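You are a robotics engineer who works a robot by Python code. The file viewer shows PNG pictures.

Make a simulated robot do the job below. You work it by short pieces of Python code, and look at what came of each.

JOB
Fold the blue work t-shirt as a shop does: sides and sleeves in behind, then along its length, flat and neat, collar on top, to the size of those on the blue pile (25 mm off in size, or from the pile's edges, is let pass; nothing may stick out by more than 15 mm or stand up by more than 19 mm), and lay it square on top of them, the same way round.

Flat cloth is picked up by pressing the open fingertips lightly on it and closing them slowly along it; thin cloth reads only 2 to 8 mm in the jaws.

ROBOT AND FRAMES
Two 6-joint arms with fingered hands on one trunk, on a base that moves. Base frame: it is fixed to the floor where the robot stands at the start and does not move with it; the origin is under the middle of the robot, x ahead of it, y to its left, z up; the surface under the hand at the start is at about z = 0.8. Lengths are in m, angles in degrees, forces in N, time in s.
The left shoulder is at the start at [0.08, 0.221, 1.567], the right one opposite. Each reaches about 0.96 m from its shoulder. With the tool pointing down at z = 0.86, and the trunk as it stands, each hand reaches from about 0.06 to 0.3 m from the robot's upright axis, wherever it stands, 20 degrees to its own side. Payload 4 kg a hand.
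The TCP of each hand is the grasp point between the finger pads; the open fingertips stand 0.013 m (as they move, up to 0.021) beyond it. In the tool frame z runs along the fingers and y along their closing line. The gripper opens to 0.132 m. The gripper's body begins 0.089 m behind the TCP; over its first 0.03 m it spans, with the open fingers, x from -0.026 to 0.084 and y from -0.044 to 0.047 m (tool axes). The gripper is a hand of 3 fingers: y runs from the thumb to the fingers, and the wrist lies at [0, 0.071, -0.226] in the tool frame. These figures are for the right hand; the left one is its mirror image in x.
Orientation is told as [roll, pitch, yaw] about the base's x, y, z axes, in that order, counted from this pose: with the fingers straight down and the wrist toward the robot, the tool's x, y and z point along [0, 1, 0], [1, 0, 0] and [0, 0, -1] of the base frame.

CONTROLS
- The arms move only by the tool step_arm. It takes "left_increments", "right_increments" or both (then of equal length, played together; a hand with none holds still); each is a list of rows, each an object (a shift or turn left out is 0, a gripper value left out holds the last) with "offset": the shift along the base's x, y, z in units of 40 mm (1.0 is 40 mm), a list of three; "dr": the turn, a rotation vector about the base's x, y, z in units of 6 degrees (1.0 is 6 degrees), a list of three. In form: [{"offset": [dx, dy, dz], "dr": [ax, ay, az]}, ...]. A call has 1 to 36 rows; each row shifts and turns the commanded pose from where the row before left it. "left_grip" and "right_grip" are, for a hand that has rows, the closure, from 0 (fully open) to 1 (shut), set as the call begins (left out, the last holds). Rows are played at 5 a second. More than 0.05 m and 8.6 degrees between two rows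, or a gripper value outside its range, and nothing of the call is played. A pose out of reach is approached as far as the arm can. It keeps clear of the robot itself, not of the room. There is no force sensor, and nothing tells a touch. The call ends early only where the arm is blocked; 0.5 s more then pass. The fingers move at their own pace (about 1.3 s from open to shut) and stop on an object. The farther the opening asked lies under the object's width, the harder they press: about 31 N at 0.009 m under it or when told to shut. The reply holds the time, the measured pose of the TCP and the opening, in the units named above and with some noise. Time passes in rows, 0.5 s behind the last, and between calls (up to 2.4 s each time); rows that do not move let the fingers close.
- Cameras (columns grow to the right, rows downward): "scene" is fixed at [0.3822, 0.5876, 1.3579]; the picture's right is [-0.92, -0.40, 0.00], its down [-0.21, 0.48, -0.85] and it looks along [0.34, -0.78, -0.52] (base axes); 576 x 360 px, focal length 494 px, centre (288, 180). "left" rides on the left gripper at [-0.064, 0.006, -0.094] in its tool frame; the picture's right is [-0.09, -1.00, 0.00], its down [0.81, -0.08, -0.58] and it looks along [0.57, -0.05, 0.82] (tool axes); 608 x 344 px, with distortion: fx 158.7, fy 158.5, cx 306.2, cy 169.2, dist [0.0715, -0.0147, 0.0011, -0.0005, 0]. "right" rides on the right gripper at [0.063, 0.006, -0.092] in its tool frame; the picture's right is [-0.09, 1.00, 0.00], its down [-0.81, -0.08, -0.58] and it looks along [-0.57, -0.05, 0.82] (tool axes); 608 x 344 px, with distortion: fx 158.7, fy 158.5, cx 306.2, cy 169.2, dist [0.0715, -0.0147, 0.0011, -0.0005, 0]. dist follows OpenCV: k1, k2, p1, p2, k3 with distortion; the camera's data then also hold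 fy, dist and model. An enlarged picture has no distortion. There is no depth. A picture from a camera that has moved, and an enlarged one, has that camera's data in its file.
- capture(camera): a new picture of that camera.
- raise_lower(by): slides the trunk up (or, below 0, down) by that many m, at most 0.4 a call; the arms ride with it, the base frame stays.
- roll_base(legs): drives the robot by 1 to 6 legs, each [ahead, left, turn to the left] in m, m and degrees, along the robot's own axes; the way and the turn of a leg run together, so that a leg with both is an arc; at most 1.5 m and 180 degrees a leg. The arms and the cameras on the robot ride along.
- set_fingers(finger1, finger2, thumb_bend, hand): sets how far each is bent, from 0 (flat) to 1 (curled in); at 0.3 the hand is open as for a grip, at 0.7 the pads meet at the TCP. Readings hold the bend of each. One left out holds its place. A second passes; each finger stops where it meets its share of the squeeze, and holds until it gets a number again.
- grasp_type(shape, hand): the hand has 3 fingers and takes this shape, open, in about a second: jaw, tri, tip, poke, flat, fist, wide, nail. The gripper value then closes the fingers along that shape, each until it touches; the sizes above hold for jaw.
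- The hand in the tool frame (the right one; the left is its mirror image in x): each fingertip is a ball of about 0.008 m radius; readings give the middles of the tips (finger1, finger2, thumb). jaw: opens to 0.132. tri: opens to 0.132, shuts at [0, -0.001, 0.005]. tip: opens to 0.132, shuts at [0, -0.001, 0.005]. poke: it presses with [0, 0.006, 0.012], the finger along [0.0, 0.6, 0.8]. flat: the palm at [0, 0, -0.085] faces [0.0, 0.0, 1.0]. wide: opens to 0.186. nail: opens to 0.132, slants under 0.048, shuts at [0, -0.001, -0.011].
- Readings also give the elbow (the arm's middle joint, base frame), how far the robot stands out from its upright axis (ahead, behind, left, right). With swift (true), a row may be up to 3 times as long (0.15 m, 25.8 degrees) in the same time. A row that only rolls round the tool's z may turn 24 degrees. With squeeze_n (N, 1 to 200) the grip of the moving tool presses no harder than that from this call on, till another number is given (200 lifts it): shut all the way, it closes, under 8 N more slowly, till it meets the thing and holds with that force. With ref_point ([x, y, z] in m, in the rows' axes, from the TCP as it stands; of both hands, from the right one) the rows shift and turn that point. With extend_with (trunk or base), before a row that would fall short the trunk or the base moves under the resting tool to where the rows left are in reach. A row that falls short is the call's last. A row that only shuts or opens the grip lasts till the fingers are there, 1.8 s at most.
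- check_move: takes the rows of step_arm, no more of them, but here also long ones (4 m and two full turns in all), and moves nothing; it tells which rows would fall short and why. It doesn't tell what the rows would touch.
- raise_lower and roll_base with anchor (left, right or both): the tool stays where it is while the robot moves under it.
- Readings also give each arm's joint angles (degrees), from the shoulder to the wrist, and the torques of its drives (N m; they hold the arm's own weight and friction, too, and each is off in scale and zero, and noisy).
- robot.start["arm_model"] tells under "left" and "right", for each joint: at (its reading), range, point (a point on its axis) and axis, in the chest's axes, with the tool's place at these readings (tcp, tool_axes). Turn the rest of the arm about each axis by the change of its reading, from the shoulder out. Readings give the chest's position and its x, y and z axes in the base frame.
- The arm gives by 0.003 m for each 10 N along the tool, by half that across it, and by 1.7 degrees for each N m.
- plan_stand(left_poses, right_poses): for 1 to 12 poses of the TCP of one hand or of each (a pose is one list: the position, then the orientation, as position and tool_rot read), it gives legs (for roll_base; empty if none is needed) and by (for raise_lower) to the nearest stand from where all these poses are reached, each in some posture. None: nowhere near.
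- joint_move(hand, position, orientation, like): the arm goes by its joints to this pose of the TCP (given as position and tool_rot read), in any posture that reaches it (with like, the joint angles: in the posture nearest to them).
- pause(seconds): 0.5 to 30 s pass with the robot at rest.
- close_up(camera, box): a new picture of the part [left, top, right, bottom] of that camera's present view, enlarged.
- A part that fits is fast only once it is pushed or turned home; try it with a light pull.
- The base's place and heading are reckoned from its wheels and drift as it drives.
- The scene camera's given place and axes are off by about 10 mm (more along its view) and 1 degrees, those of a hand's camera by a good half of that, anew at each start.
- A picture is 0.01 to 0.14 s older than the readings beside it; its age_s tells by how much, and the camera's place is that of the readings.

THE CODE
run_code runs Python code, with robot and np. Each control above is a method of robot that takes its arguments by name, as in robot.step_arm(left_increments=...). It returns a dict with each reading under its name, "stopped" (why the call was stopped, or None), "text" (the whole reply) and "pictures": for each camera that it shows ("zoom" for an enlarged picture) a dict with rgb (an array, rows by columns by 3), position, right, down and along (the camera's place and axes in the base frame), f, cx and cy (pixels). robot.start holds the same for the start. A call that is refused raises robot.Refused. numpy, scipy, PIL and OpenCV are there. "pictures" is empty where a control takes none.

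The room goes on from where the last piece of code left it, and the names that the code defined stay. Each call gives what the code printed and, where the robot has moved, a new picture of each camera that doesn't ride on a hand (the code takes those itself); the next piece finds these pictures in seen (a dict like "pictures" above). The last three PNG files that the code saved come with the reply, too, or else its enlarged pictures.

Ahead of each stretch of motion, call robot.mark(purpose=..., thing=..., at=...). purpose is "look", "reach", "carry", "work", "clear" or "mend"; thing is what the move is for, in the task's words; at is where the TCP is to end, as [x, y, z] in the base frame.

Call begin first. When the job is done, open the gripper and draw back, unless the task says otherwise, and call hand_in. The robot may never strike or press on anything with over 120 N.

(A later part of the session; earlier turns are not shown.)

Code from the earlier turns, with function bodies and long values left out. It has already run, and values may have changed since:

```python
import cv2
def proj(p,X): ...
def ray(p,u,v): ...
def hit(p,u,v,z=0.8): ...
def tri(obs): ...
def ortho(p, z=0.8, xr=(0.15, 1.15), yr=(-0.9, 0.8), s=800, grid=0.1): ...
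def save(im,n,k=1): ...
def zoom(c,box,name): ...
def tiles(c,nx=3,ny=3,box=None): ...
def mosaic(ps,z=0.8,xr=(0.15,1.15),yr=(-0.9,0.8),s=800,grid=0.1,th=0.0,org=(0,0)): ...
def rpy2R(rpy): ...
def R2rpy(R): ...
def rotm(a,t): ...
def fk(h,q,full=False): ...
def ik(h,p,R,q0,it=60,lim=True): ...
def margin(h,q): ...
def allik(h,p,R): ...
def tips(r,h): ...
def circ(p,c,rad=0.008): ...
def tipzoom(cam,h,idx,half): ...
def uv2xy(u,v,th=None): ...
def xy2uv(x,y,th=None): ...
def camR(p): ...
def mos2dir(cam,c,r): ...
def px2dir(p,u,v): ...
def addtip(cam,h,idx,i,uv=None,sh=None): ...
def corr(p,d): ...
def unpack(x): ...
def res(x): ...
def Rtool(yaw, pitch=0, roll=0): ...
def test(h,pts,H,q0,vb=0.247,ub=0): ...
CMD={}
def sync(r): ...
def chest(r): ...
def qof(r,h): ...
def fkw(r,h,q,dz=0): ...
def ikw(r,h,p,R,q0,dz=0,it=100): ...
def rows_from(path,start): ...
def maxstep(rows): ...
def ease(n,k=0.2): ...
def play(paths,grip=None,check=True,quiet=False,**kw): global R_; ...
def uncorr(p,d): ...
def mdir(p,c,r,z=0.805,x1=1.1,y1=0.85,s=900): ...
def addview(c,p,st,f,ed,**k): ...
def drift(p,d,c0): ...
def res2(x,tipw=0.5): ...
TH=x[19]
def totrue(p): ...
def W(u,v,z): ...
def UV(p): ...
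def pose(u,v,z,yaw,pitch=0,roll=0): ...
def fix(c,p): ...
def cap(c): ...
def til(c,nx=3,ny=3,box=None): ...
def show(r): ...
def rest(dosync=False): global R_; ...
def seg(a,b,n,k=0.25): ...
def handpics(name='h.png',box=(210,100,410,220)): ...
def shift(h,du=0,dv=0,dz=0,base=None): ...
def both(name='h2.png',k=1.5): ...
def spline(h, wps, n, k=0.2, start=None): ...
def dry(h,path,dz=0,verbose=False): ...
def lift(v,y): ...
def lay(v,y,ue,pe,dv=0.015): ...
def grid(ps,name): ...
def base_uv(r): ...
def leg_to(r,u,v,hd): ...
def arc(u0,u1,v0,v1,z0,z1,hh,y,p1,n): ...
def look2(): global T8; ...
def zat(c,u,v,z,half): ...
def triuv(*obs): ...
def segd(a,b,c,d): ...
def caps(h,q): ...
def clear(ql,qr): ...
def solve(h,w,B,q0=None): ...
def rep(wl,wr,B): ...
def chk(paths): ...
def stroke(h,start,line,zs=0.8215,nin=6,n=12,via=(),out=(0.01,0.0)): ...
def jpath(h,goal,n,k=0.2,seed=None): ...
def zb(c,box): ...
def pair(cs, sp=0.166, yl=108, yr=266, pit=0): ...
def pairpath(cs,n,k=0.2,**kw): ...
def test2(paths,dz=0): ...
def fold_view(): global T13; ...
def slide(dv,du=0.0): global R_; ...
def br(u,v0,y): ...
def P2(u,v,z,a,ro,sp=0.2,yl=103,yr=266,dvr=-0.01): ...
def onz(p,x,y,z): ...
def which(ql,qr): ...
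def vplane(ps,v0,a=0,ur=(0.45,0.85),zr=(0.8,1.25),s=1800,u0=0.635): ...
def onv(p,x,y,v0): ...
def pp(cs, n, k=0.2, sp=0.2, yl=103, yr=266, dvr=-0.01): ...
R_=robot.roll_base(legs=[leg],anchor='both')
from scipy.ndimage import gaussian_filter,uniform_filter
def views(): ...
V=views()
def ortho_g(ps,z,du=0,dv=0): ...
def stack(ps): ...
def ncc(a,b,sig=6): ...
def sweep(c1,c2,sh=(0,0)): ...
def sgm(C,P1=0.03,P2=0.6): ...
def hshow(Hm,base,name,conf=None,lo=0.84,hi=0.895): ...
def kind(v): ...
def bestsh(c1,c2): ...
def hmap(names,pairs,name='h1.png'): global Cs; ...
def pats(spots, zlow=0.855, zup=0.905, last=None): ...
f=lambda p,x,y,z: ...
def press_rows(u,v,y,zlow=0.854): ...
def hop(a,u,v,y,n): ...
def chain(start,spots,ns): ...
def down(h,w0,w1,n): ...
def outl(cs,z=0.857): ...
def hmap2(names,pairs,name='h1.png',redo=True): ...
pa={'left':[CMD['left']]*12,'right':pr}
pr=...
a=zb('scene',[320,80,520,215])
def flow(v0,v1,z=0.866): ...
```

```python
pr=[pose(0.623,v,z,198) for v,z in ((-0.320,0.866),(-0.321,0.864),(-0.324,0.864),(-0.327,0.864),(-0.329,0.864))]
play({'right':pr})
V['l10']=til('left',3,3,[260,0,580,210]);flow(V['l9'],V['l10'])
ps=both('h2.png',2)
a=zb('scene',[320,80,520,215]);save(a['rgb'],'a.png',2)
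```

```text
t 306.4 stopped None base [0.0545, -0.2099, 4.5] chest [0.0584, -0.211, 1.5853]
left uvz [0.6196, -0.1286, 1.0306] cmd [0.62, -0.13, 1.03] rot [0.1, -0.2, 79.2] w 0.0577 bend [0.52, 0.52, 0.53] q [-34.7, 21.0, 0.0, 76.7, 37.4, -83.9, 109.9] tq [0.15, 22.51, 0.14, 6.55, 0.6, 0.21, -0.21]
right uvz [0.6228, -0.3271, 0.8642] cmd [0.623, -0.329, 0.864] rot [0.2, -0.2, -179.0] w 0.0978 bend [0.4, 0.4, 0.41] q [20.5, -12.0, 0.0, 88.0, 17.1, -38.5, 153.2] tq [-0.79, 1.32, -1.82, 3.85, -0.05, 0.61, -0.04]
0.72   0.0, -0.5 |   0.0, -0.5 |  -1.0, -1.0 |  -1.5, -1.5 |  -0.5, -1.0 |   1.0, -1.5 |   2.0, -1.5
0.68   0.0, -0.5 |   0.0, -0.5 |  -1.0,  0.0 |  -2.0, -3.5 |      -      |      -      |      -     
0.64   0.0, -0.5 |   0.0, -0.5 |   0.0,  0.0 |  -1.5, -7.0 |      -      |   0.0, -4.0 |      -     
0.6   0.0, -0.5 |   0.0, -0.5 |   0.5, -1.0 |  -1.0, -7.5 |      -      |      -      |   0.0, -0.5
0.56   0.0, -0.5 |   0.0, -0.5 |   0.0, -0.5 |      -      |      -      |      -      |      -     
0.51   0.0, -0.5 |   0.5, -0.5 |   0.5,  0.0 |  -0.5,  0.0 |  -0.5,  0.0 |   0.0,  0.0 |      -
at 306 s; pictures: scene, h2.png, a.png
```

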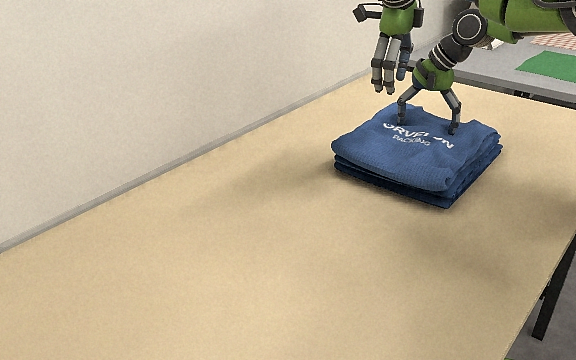

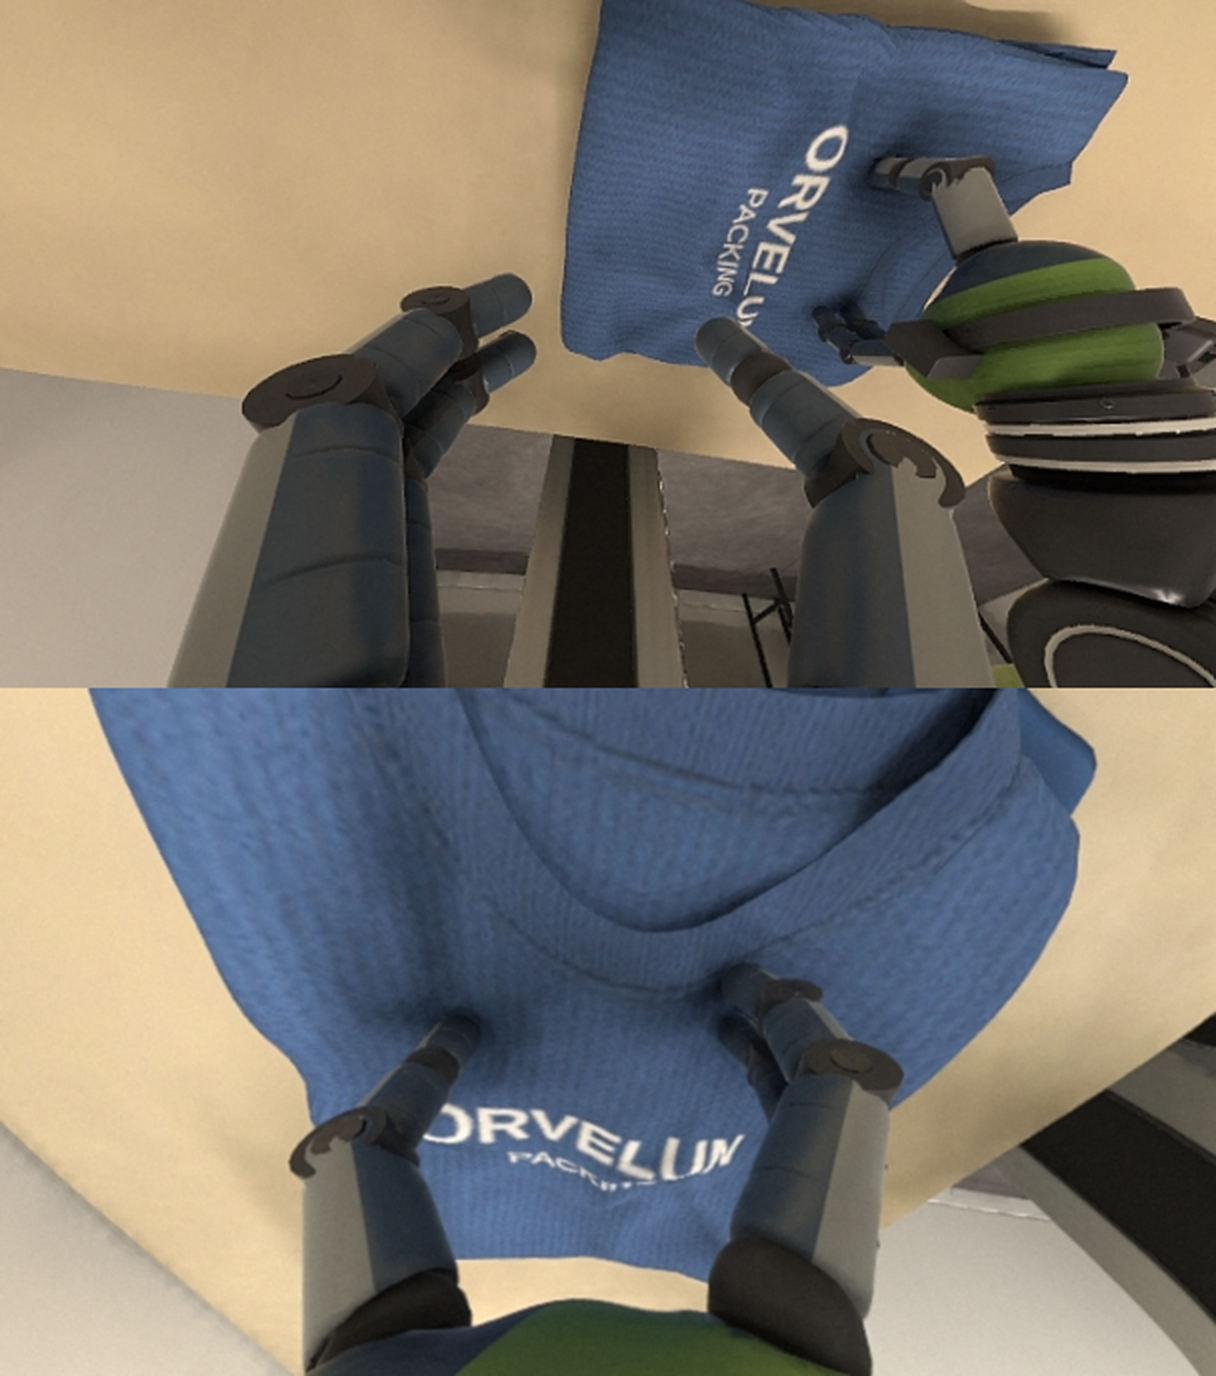

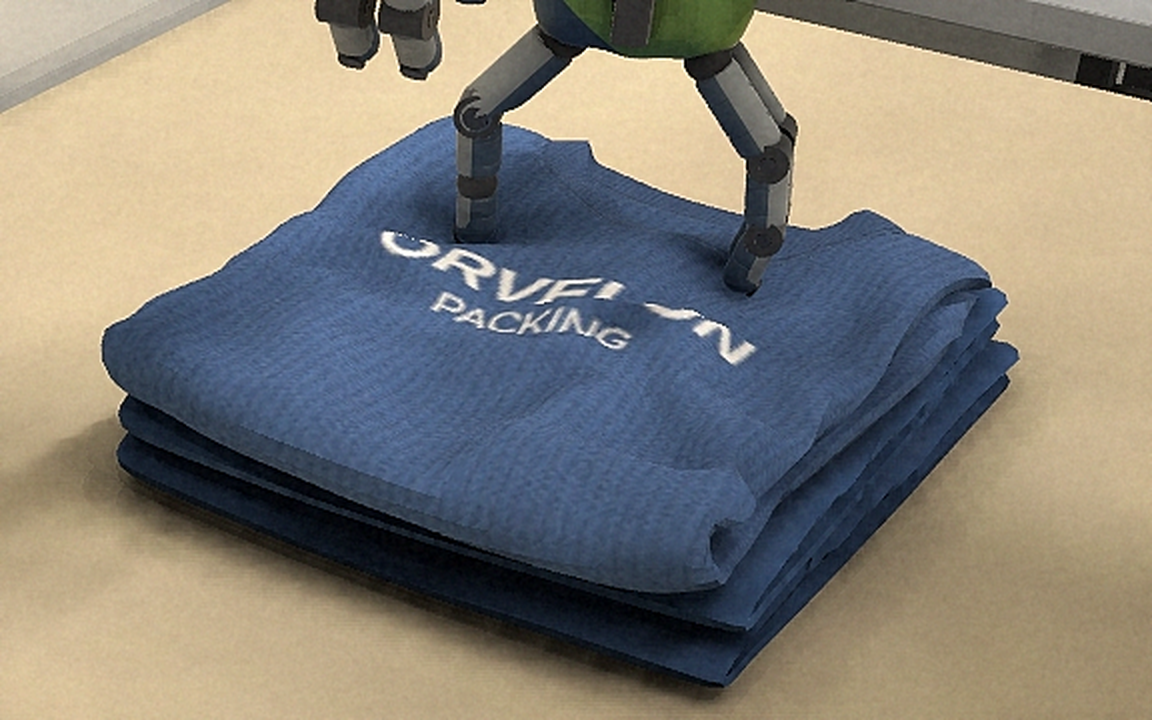

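```python
pr=[pose(0.623,v,z,198) for v,z in ((-0.331,0.862),(-0.334,0.862),(-0.337,0.862),(-0.339,0.862))]
play({'right':pr})
V['l10']=til('left',3,3,[260,0,580,210]);flow(V['l9'],V['l10'])
ps=both('h2.png',2)
a=zb('scene',[320,80,520,215]);save(a['rgb'],'a.png',2)
```

```text
t 307.7 stopped None base [0.0545, -0.2099, 4.5] chest [0.0581, -0.2109, 1.5853]
left uvz [0.6195, -0.1286, 1.0306] cmd [0.62, -0.13, 1.03] rot [0.1, -0.2, 79.2] w 0.0577 bend [0.52, 0.52, 0.53] q [-34.7, 21.0, 0.0, 76.7, 37.4, -83.9, 109.8] tq [0.17, 22.73, 0.13, 6.31, 0.67, 0.21, -0.23]
right uvz [0.6223, -0.3371, 0.8627] cmd [0.623, -0.339, 0.862] rot [0.2, -0.2, -179.0] w 0.0911 bend [0.43, 0.44, 0.43] q [22.5, -11.9, 0.0, 87.7, 19.0, -38.9, 150.1] tq [-0.81, 1.02, -1.91, 3.96, 0.08, 0.61, -0.02]
0.72   0.0, -1.0 |  -0.5, 11.0 |      -      |      -      |      -      |      -      |      -     
0.68   0.0, -1.0 |  -0.5, -1.0 |      -      |  -9.5,-10.5 |      -      |      -      |      -     
0.64   0.0, -1.0 |   0.5, -0.5 |      -      |  -2.5,-11.5 |      -      |      -      |      -     
0.6   0.0, -1.0 |   0.5, -0.5 |   1.5, -2.5 |   1.0,-14.0 |      -      |      -      |   6.0, -2.5
0.56   0.5, -1.0 |   0.5, -1.0 |   1.0, -2.5 |   3.0, -9.0 |      -      |      -      |      -     
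0.51   0.5, -1.5 |   1.5, -2.5 |   0.0,  0.0 |  -0.5,  0.0 |  -0.5,  0.0 |   0.0,  0.0 |      -
at 311 s; pictures: scene, h2.png, a.png
```

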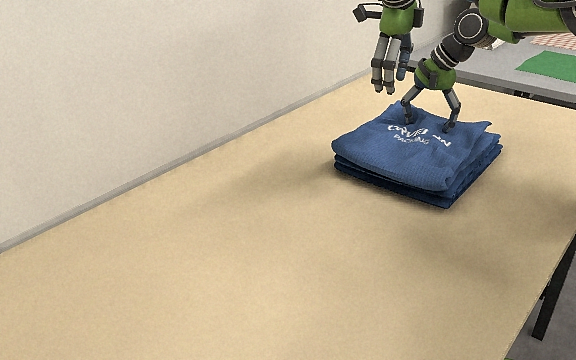

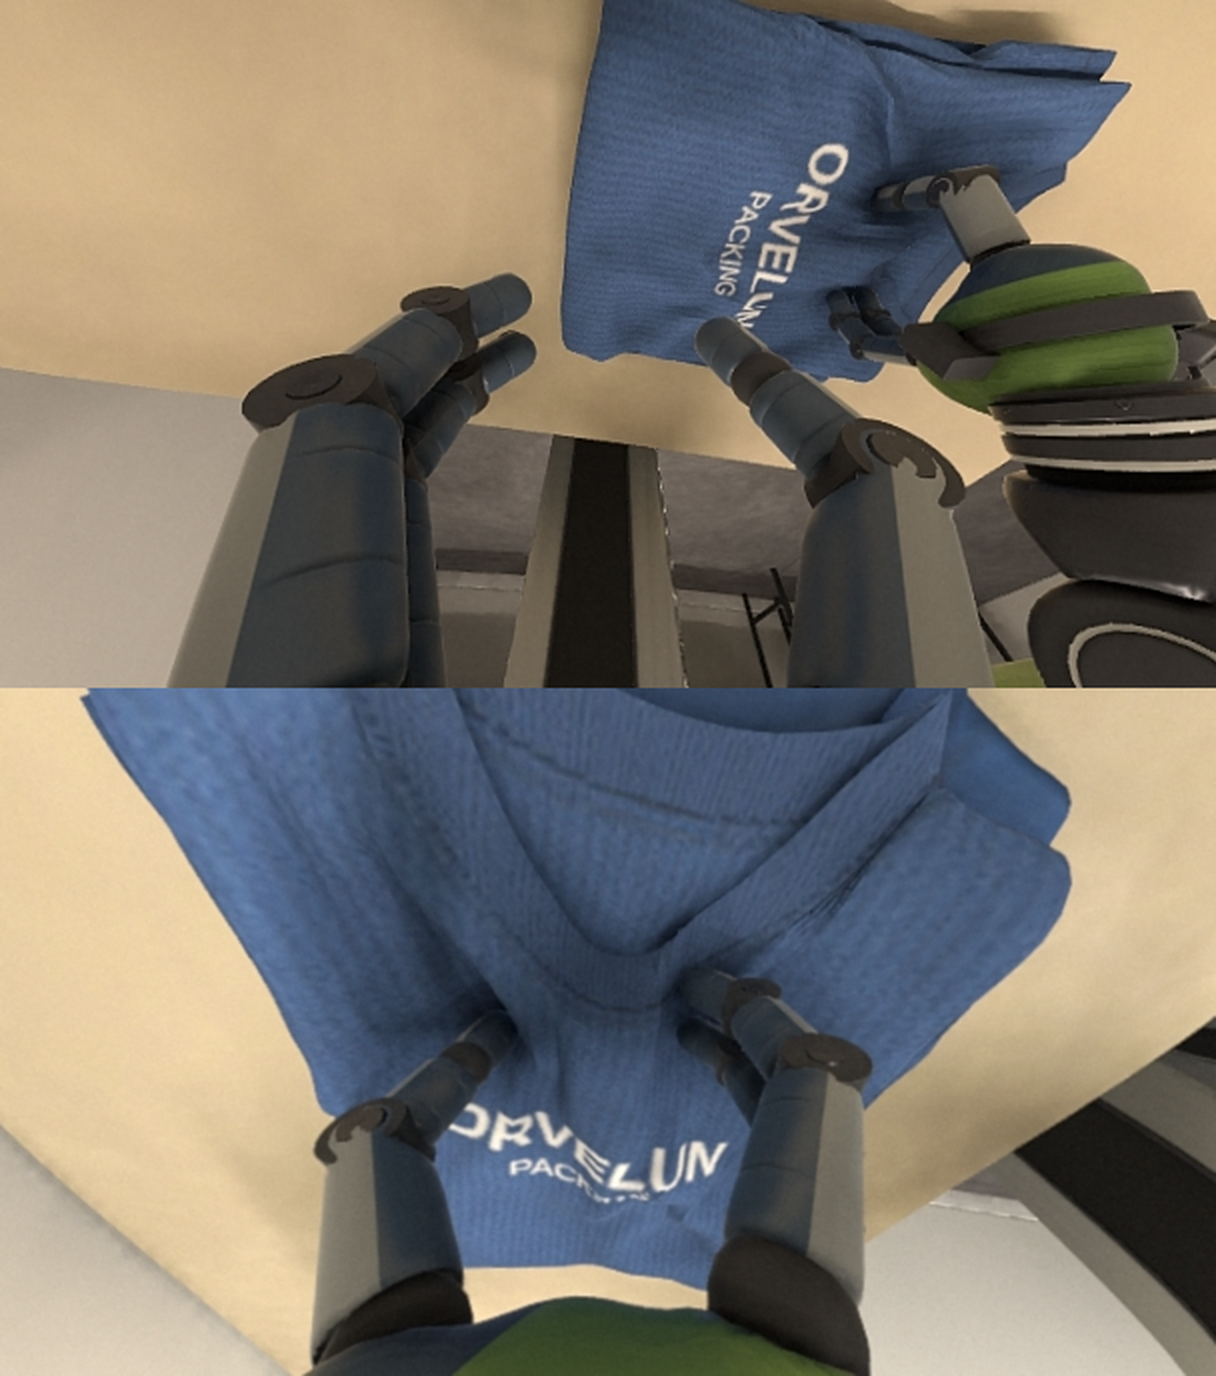

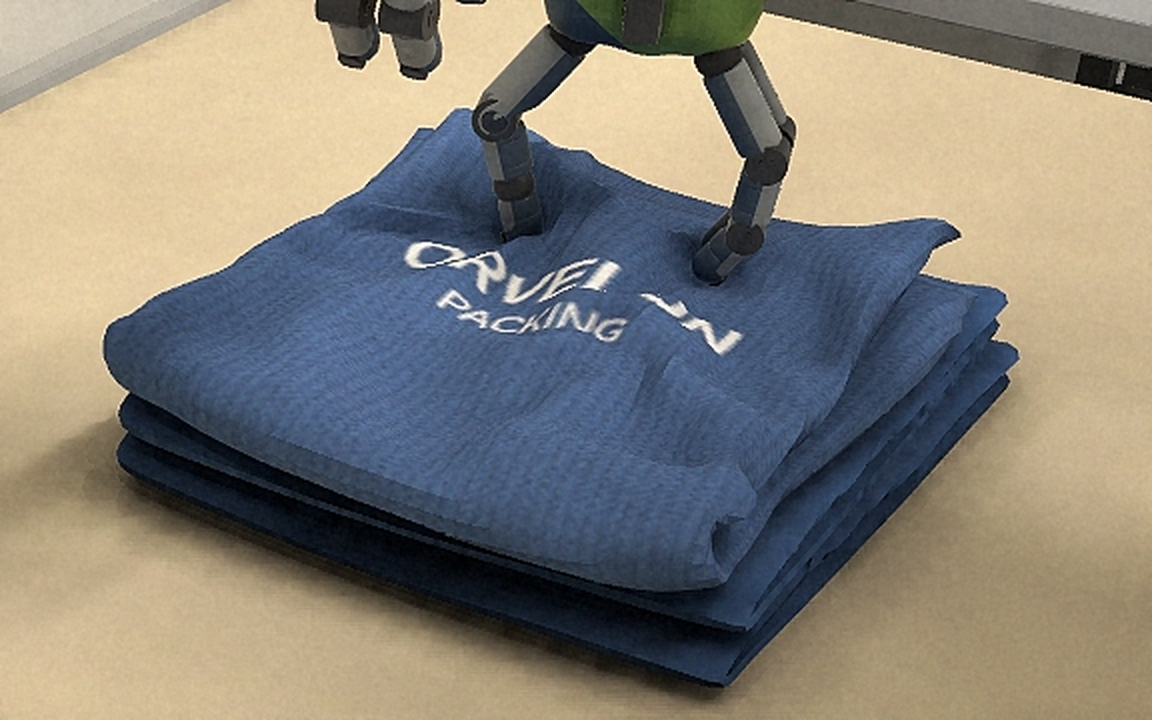

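```python
r=robot.capture(camera='scene');print([k for k in r if k not in('pictures',)]);print(r['text'])
```

```text
['stopped', 'text', 'taken']
taken
at 311 s; pictures: none, as the robot has not moved
```

```python
robot.mark(purpose='mend',thing='blue work t-shirt',at=[float(x) for x in W(0.623,-0.339,0.867)])
play({'right':[pose(0.623,-0.339,z,198) for z in (0.865,0.866,0.866,0.866)]},grip=0.22)
print(np.round([UV(t) for t in tips(R_,'right')],4))
V['l10']=til('left',3,3,[260,0,580,210]);flow(V['l9'],V['l10'])
ps=both('h2.png',2)
a=zb('scene',[320,80,520,215]);save(a['rgb'],'a.png',2)
```

```text
t 312.4 stopped None base [0.0545, -0.2099, 4.5] chest [0.0584, -0.2112, 1.5853]
left uvz [0.6196, -0.1288, 1.0306] cmd [0.62, -0.13, 1.03] rot [0.1, -0.2, 79.2] w 0.0577 bend [0.52, 0.52, 0.53] q [-34.7, 21.0, 0.0, 76.7, 37.4, -83.9, 109.9] tq [0.17, 22.54, 0.11, 6.24, 0.61, 0.24, -0.2]
right uvz [0.6228, -0.3368, 0.8661] cmd [0.623, -0.339, 0.866] rot [0.3, -0.2, -178.9] w 0.1032 bend [0.39, 0.38, 0.39] q [22.4, -12.1, 0.0, 88.4, 18.7, -39.4, 150.4] tq [-1.19, 1.11, -1.99, 4.29, 0.26, 0.7, 0.07]
[[ 0.57  -0.366  0.861]
 [ 0.562 -0.345  0.861]
 [ 0.679 -0.318  0.862]]
0.72   0.0, -0.5 |   0.0, -1.0 |  -0.5, -3.0 |      -      |      -      |      -      |      -     
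0.68   0.0, -1.0 |   0.0, -1.0 |      -      |  -3.5, -7.5 |      -      |      -      |      -     
0.64   0.0, -1.0 |   0.0, -0.5 |   0.0, -3.5 |  -2.0,-13.5 |      -      |      -      |      -     
0.6   0.0, -1.0 |   0.0, -1.0 |   0.5, -4.0 |  -1.0,-15.0 |      -      |      -      |   5.0, -1.0
0.56   0.0, -1.0 |   0.0, -1.0 |  -1.0, -2.5 |      -      |      -      |      -      |   6.5, -5.5
0.51   0.0, -1.0 |   0.5, -2.0 |   0.5,  0.0 |   0.0, -0.5 |  -0.5, -0.5 |   0.0,  0.0 |      -
at 312 s; pictures: scene, h2.png, a.png
```

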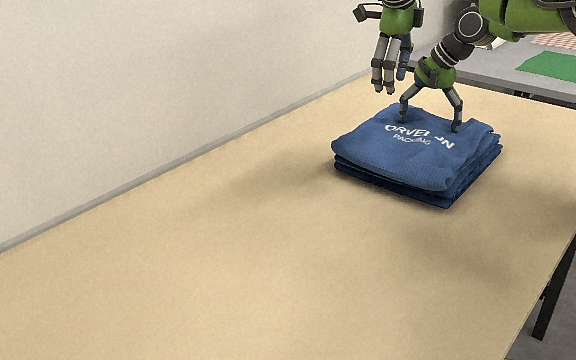

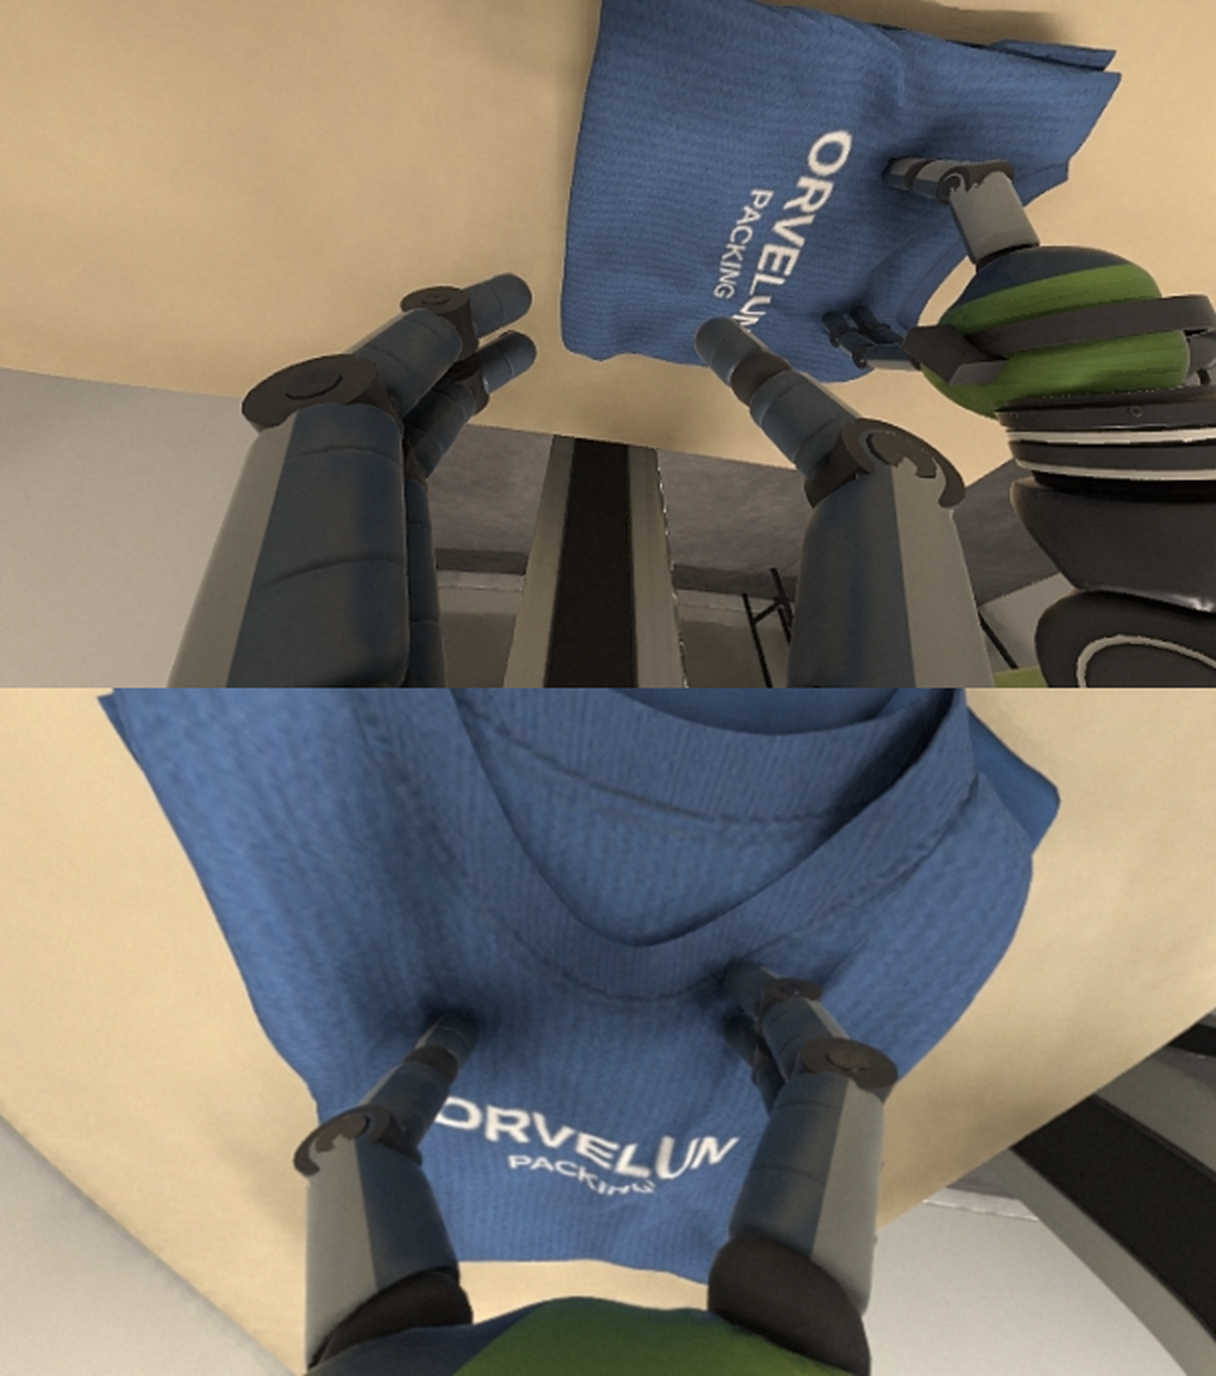

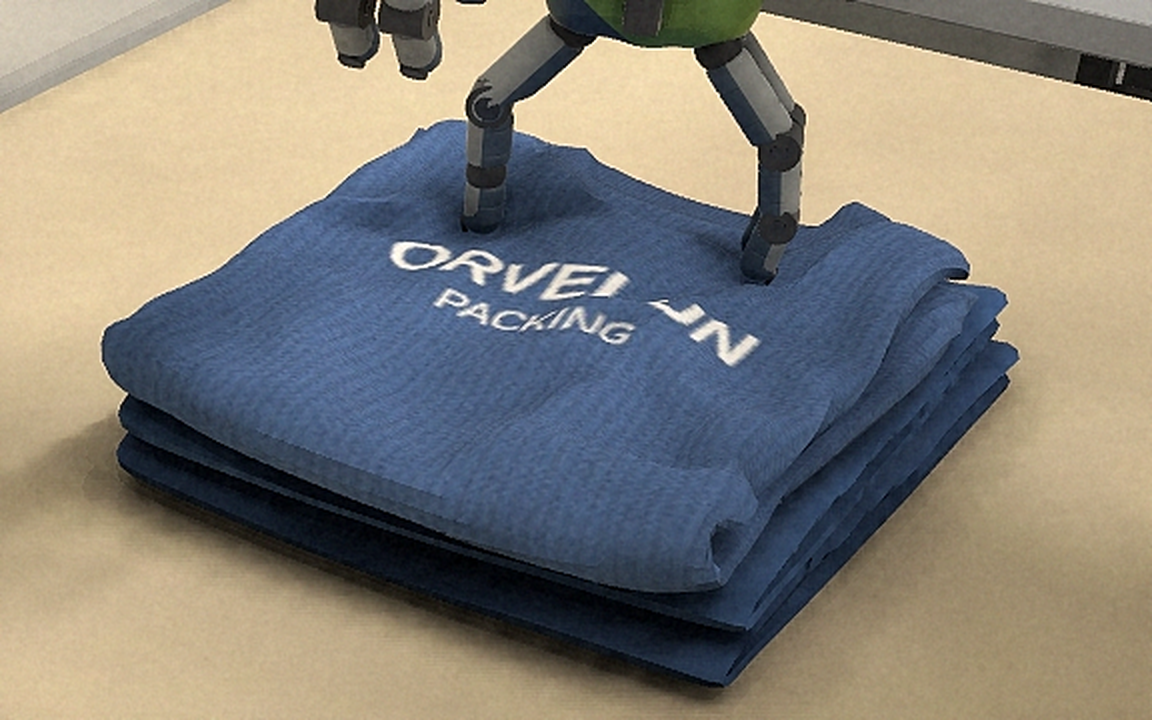

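```python
pr=[pose(0.622,-0.339,z,198) for z in (0.866,0.866,0.866,0.870,0.882,0.90)]+spline('right',[(0.622,-0.339,0.90,198,0,0),(0.64,-0.35,0.98,228,0,0),(0.67,-0.36,1.06,262,0,0)],12,k=0.2)
test2({'left':[CMD['left']]*18,'right':pr})
robot.mark(purpose='mend',thing='blue work t-shirt',at=[float(x) for x in pr[-1][0]])
play({'right':pr},grip=0.10)
a=zb('scene',[320,80,520,215]);save(a['rgb'],'a.png',2)
V['r11']=til('right',3,3,[100,15,385,210]);V['l11']=til('left',3,3,[260,0,580,210])
H7,cf=hmap2(['r11','l11'],[('l11','r11')]);outl(['r11','l11'])
```

```text
left min [-34.  22.  75.  38. -84. 109.] max [-34.  22.  75.  38. -84. 109.] end [-34.  22.  75.  38. -84. 109.] step 0.0 (np.float64(0.0), np.float64(0.0))
right min [  23.  -13.   88.   17. -106.  100.] max [ 32.   3. 106.  42. -39. 153.] end [  32.    3.  105.   42. -106.  100.] step 7.8 (np.float64(0.018), np.float64(6.86))
clear 0.108
t 316.6 stopped None base [0.0545, -0.2099, 4.5] chest [0.059, -0.2116, 1.5853]
left uvz [0.6197, -0.1289, 1.0306] cmd [0.62, -0.13, 1.03] rot [0.1, -0.2, 79.2] w 0.0577 bend [0.52, 0.52, 0.53] q [-34.7, 20.9, 0.0, 76.9, 37.4, -83.9, 109.9] tq [-0.04, 22.18, 0.08, 6.33, 0.59, 0.19, -0.21]
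right uvz [0.6701, -0.3583, 1.0598] cmd [0.67, -0.36, 1.06] rot [0.1, -0.3, -115.0] w 0.1199 bend [0.34, 0.34, 0.34] q [32.4, 2.7, 0.0, 106.1, 41.6, -106.0, 100.1] tq [-1.3, 4.88, -2.01, 4.39, 0.67, 0.11, 0.12]
l11 r11 0.467 (1, 0)
cover 0.66 pcts [0.858 0.867 0.875 0.878 0.878]
at 317 s; pictures: scene, a.png, h1.png, m.png
```

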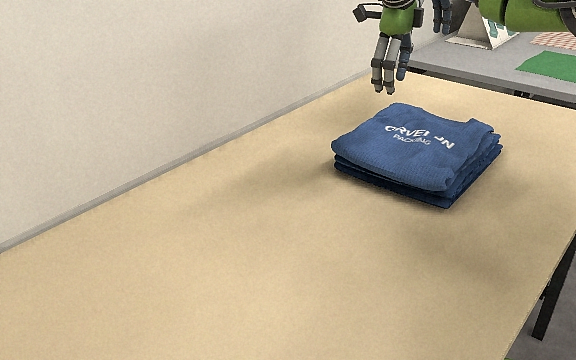

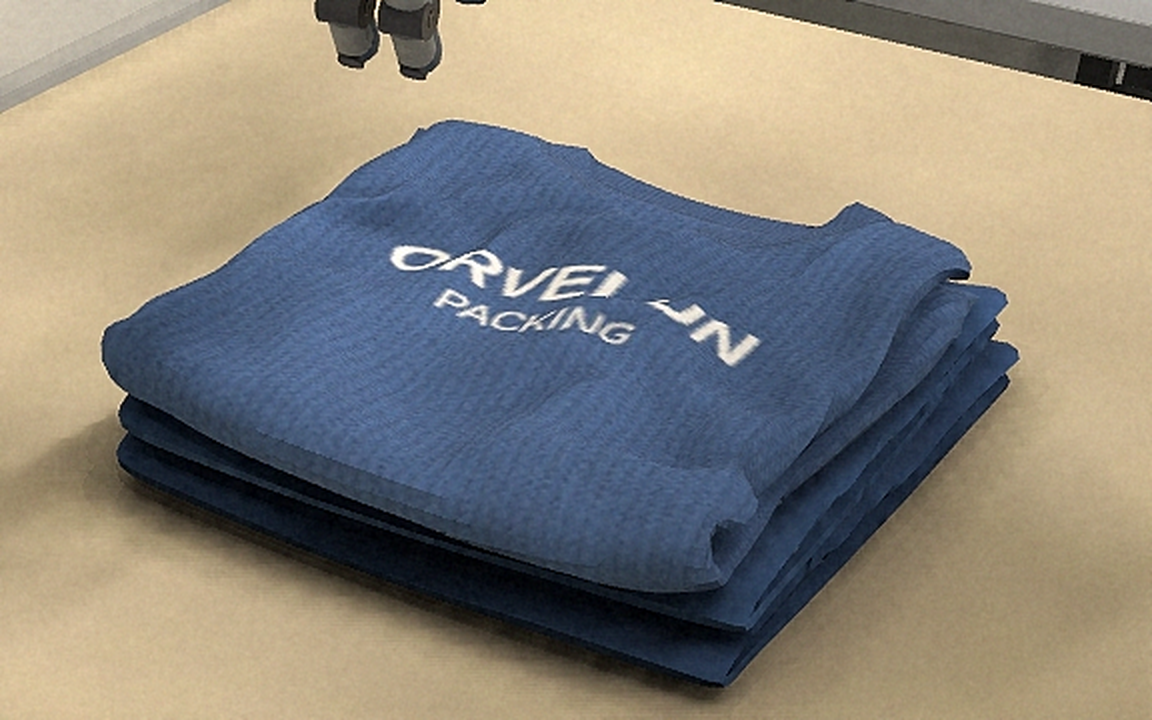

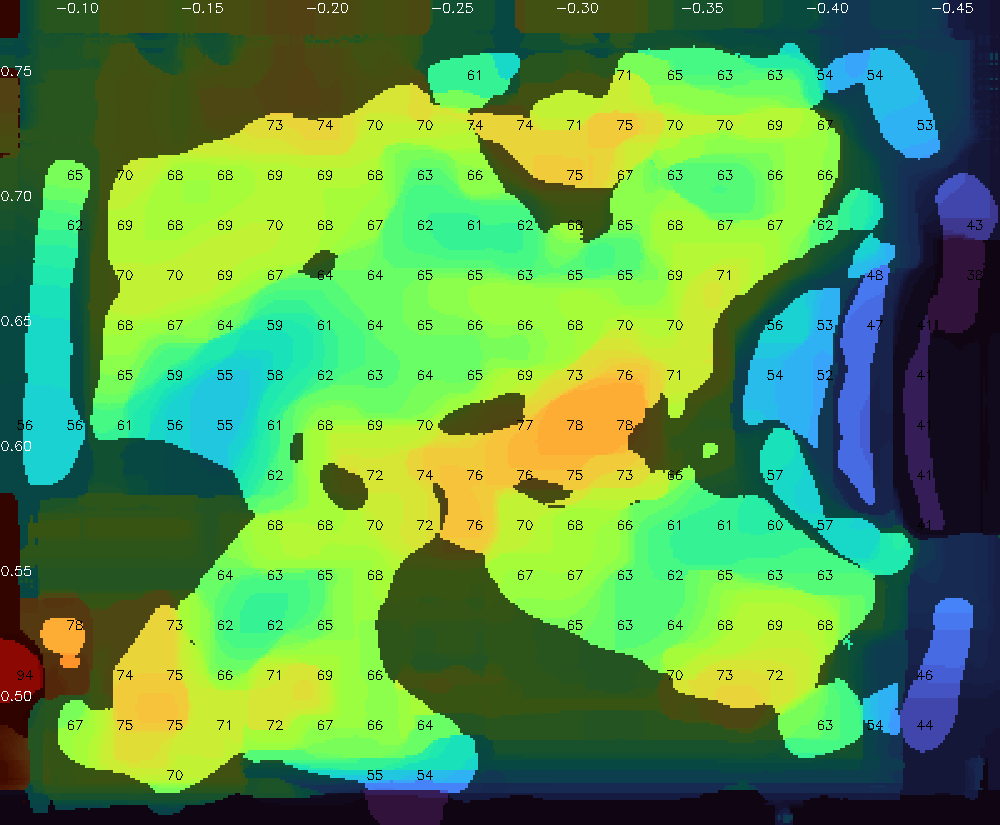

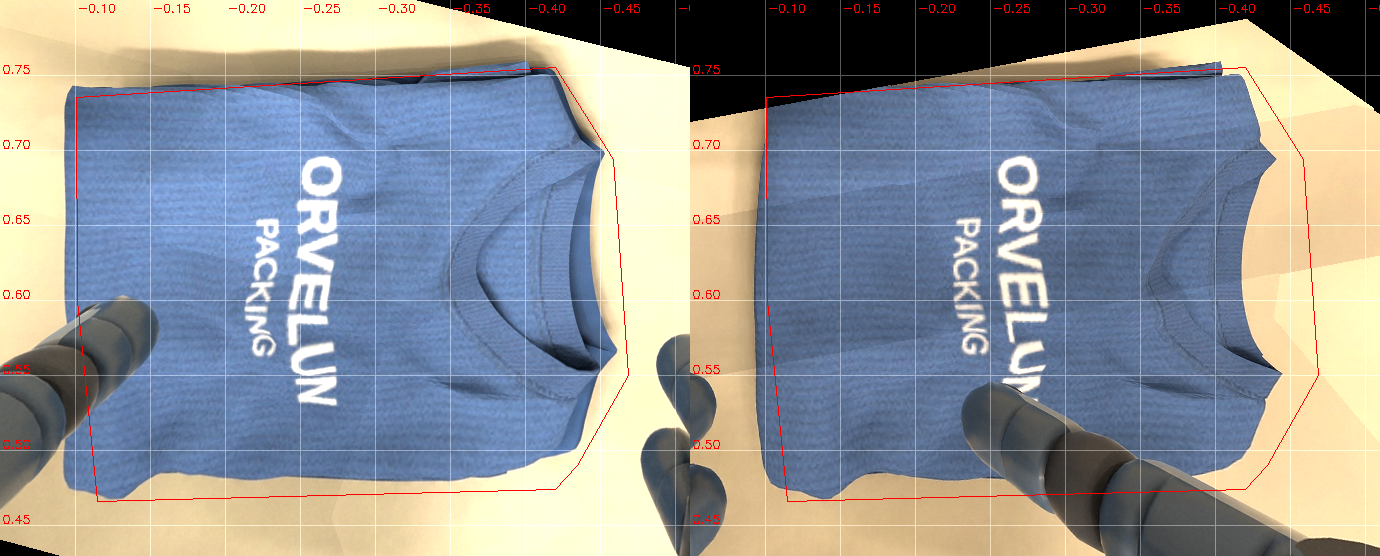

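```python
pl=spline('left',[(0.62,-0.13,1.03,96,0,0),(0.60,-0.07,1.11,96,0,0)],8,k=0.3)
pr=spline('right',[(0.67,-0.36,1.06,262,0,0),(0.65,-0.39,1.11,250,0,0)],8,k=0.3)
pa={'left':pl,'right':pr};test2(pa)
robot.mark(purpose='clear',thing='blue work t-shirt',at=[float(x) for x in pl[-1][0]])
play(pa,grip=0.0)
V['r12']=til('right',3,3,[90,10,370,200]);V['l12']=til('left',3,3,[280,0,540,190])
H8,cf=hmap2(['r12','l12','r11','l11'],[('l12','r12'),('l12','r11'),('l11','r12')]);outl(['r12','l12'],z=0.86)
a=zb('scene',[320,80,520,215]);save(a['rgb'],'a.png',2)
```

```text
left min [-34.  19.  76.  38. -99. 109.] max [-28.  21.  93.  40. -84. 113.] end [-28.  19.  93.  40. -99. 113.] step 3.4 (np.float64(0.018), np.float64(0.0))
right min [  33.    2.  106.   42. -108.  100.] max [  38.    3.  116.   42. -106.  111.] end [  38.    2.  116.   42. -108.  111.] step 2.0 (np.float64(0.0109), np.float64(2.12))
clear 0.14
t 318.6 stopped None base [0.0545, -0.2099, 4.5] chest [0.0588, -0.2114, 1.5853]
left uvz [0.5999, -0.0689, 1.11] cmd [0.6, -0.07, 1.11] rot [0.1, -0.2, 79.2] w 0.1308 bend [0.3, 0.3, 0.3] q [-28.3, 18.2, 0.0, 94.3, 39.3, -99.3, 114.1] tq [0.15, 21.59, -0.04, 6.33, 0.53, 0.17, -0.15]
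right uvz [0.6496, -0.3883, 1.1095] cmd [0.65, -0.39, 1.11] rot [-0.2, -0.1, -127.0] w 0.132 bend [0.3, 0.3, 0.26] q [37.7, 1.0, 0.0, 116.7, 42.5, -108.5, 111.4] tq [-1.52, 4.33, -1.91, 4.27, 0.51, 0.25, 0.12]
l12 r12 0.532 (0, 0)
l12 r11 0.448 (1, 0)
l11 r12 0.462 (1, 0)
cover 0.93 pcts [0.855 0.866 0.874 0.877 0.878]
at 319 s; pictures: scene, h1.png, m.png, a.png
```

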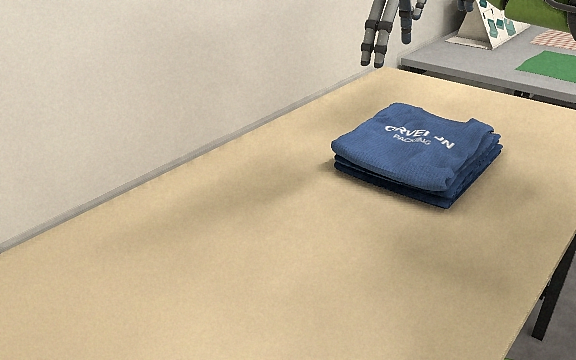

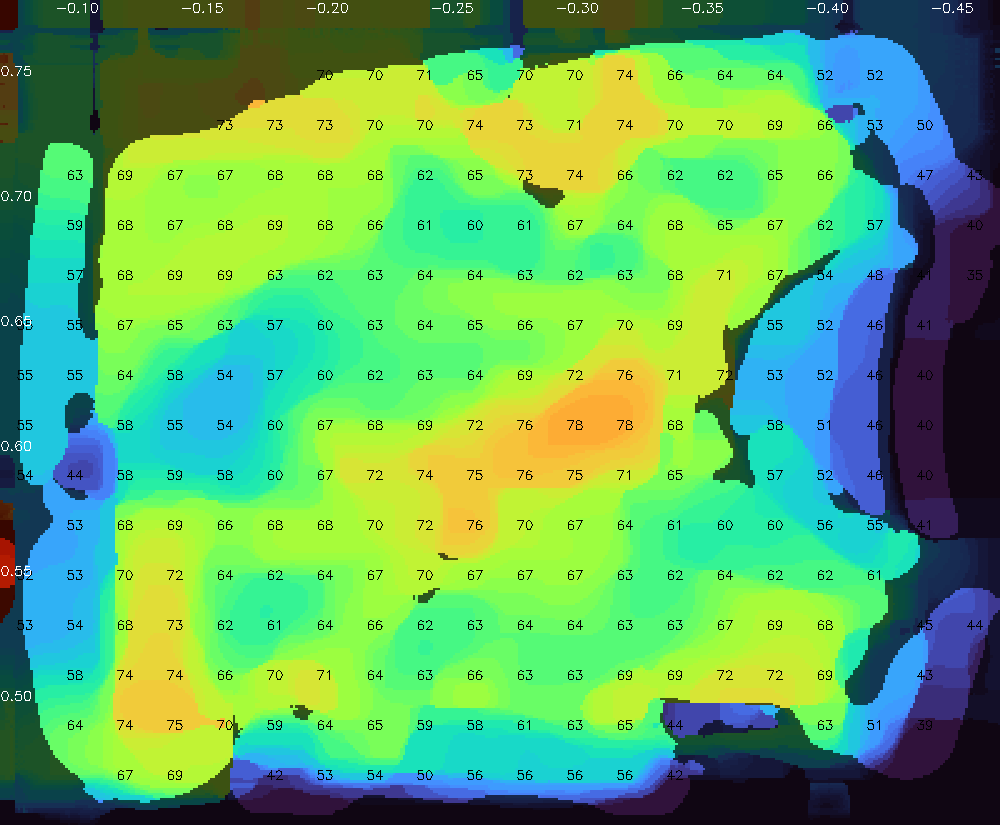

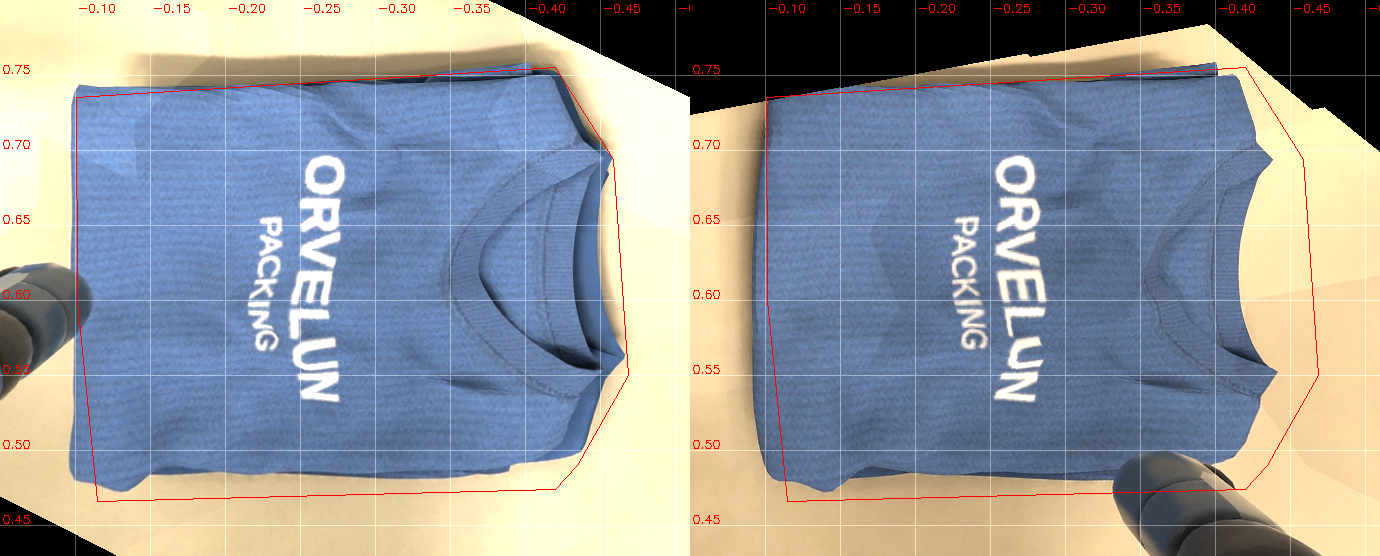

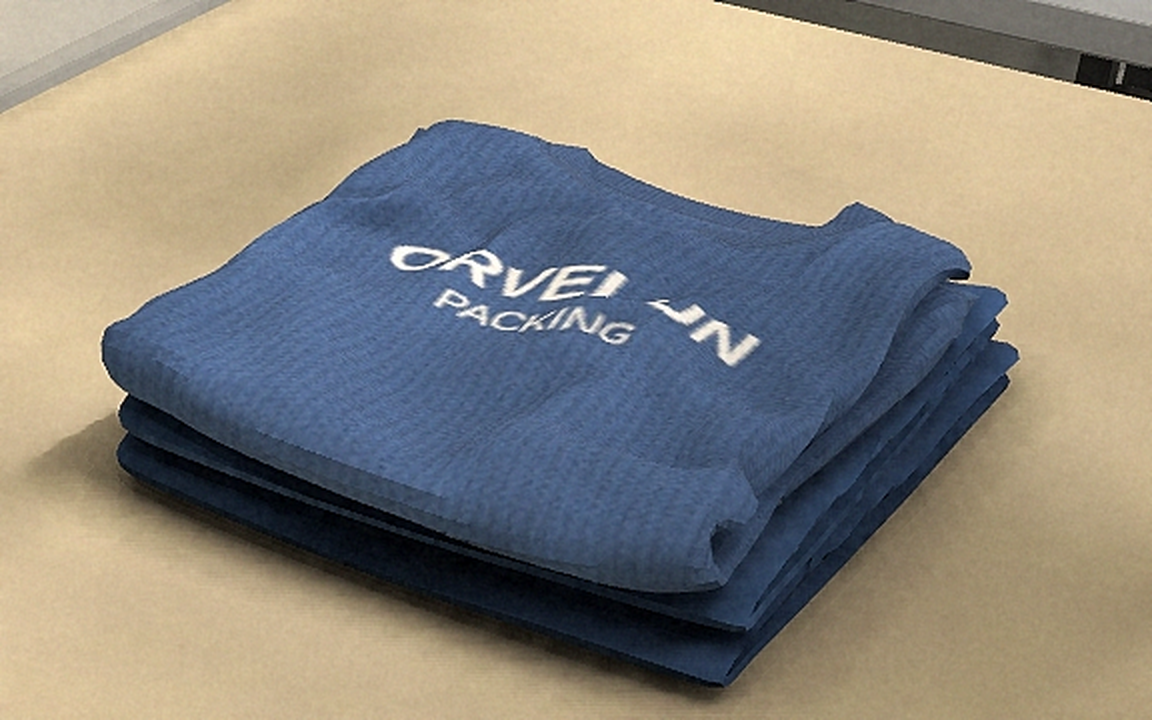

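Request:
hand_in()

```text
Handed in.
```

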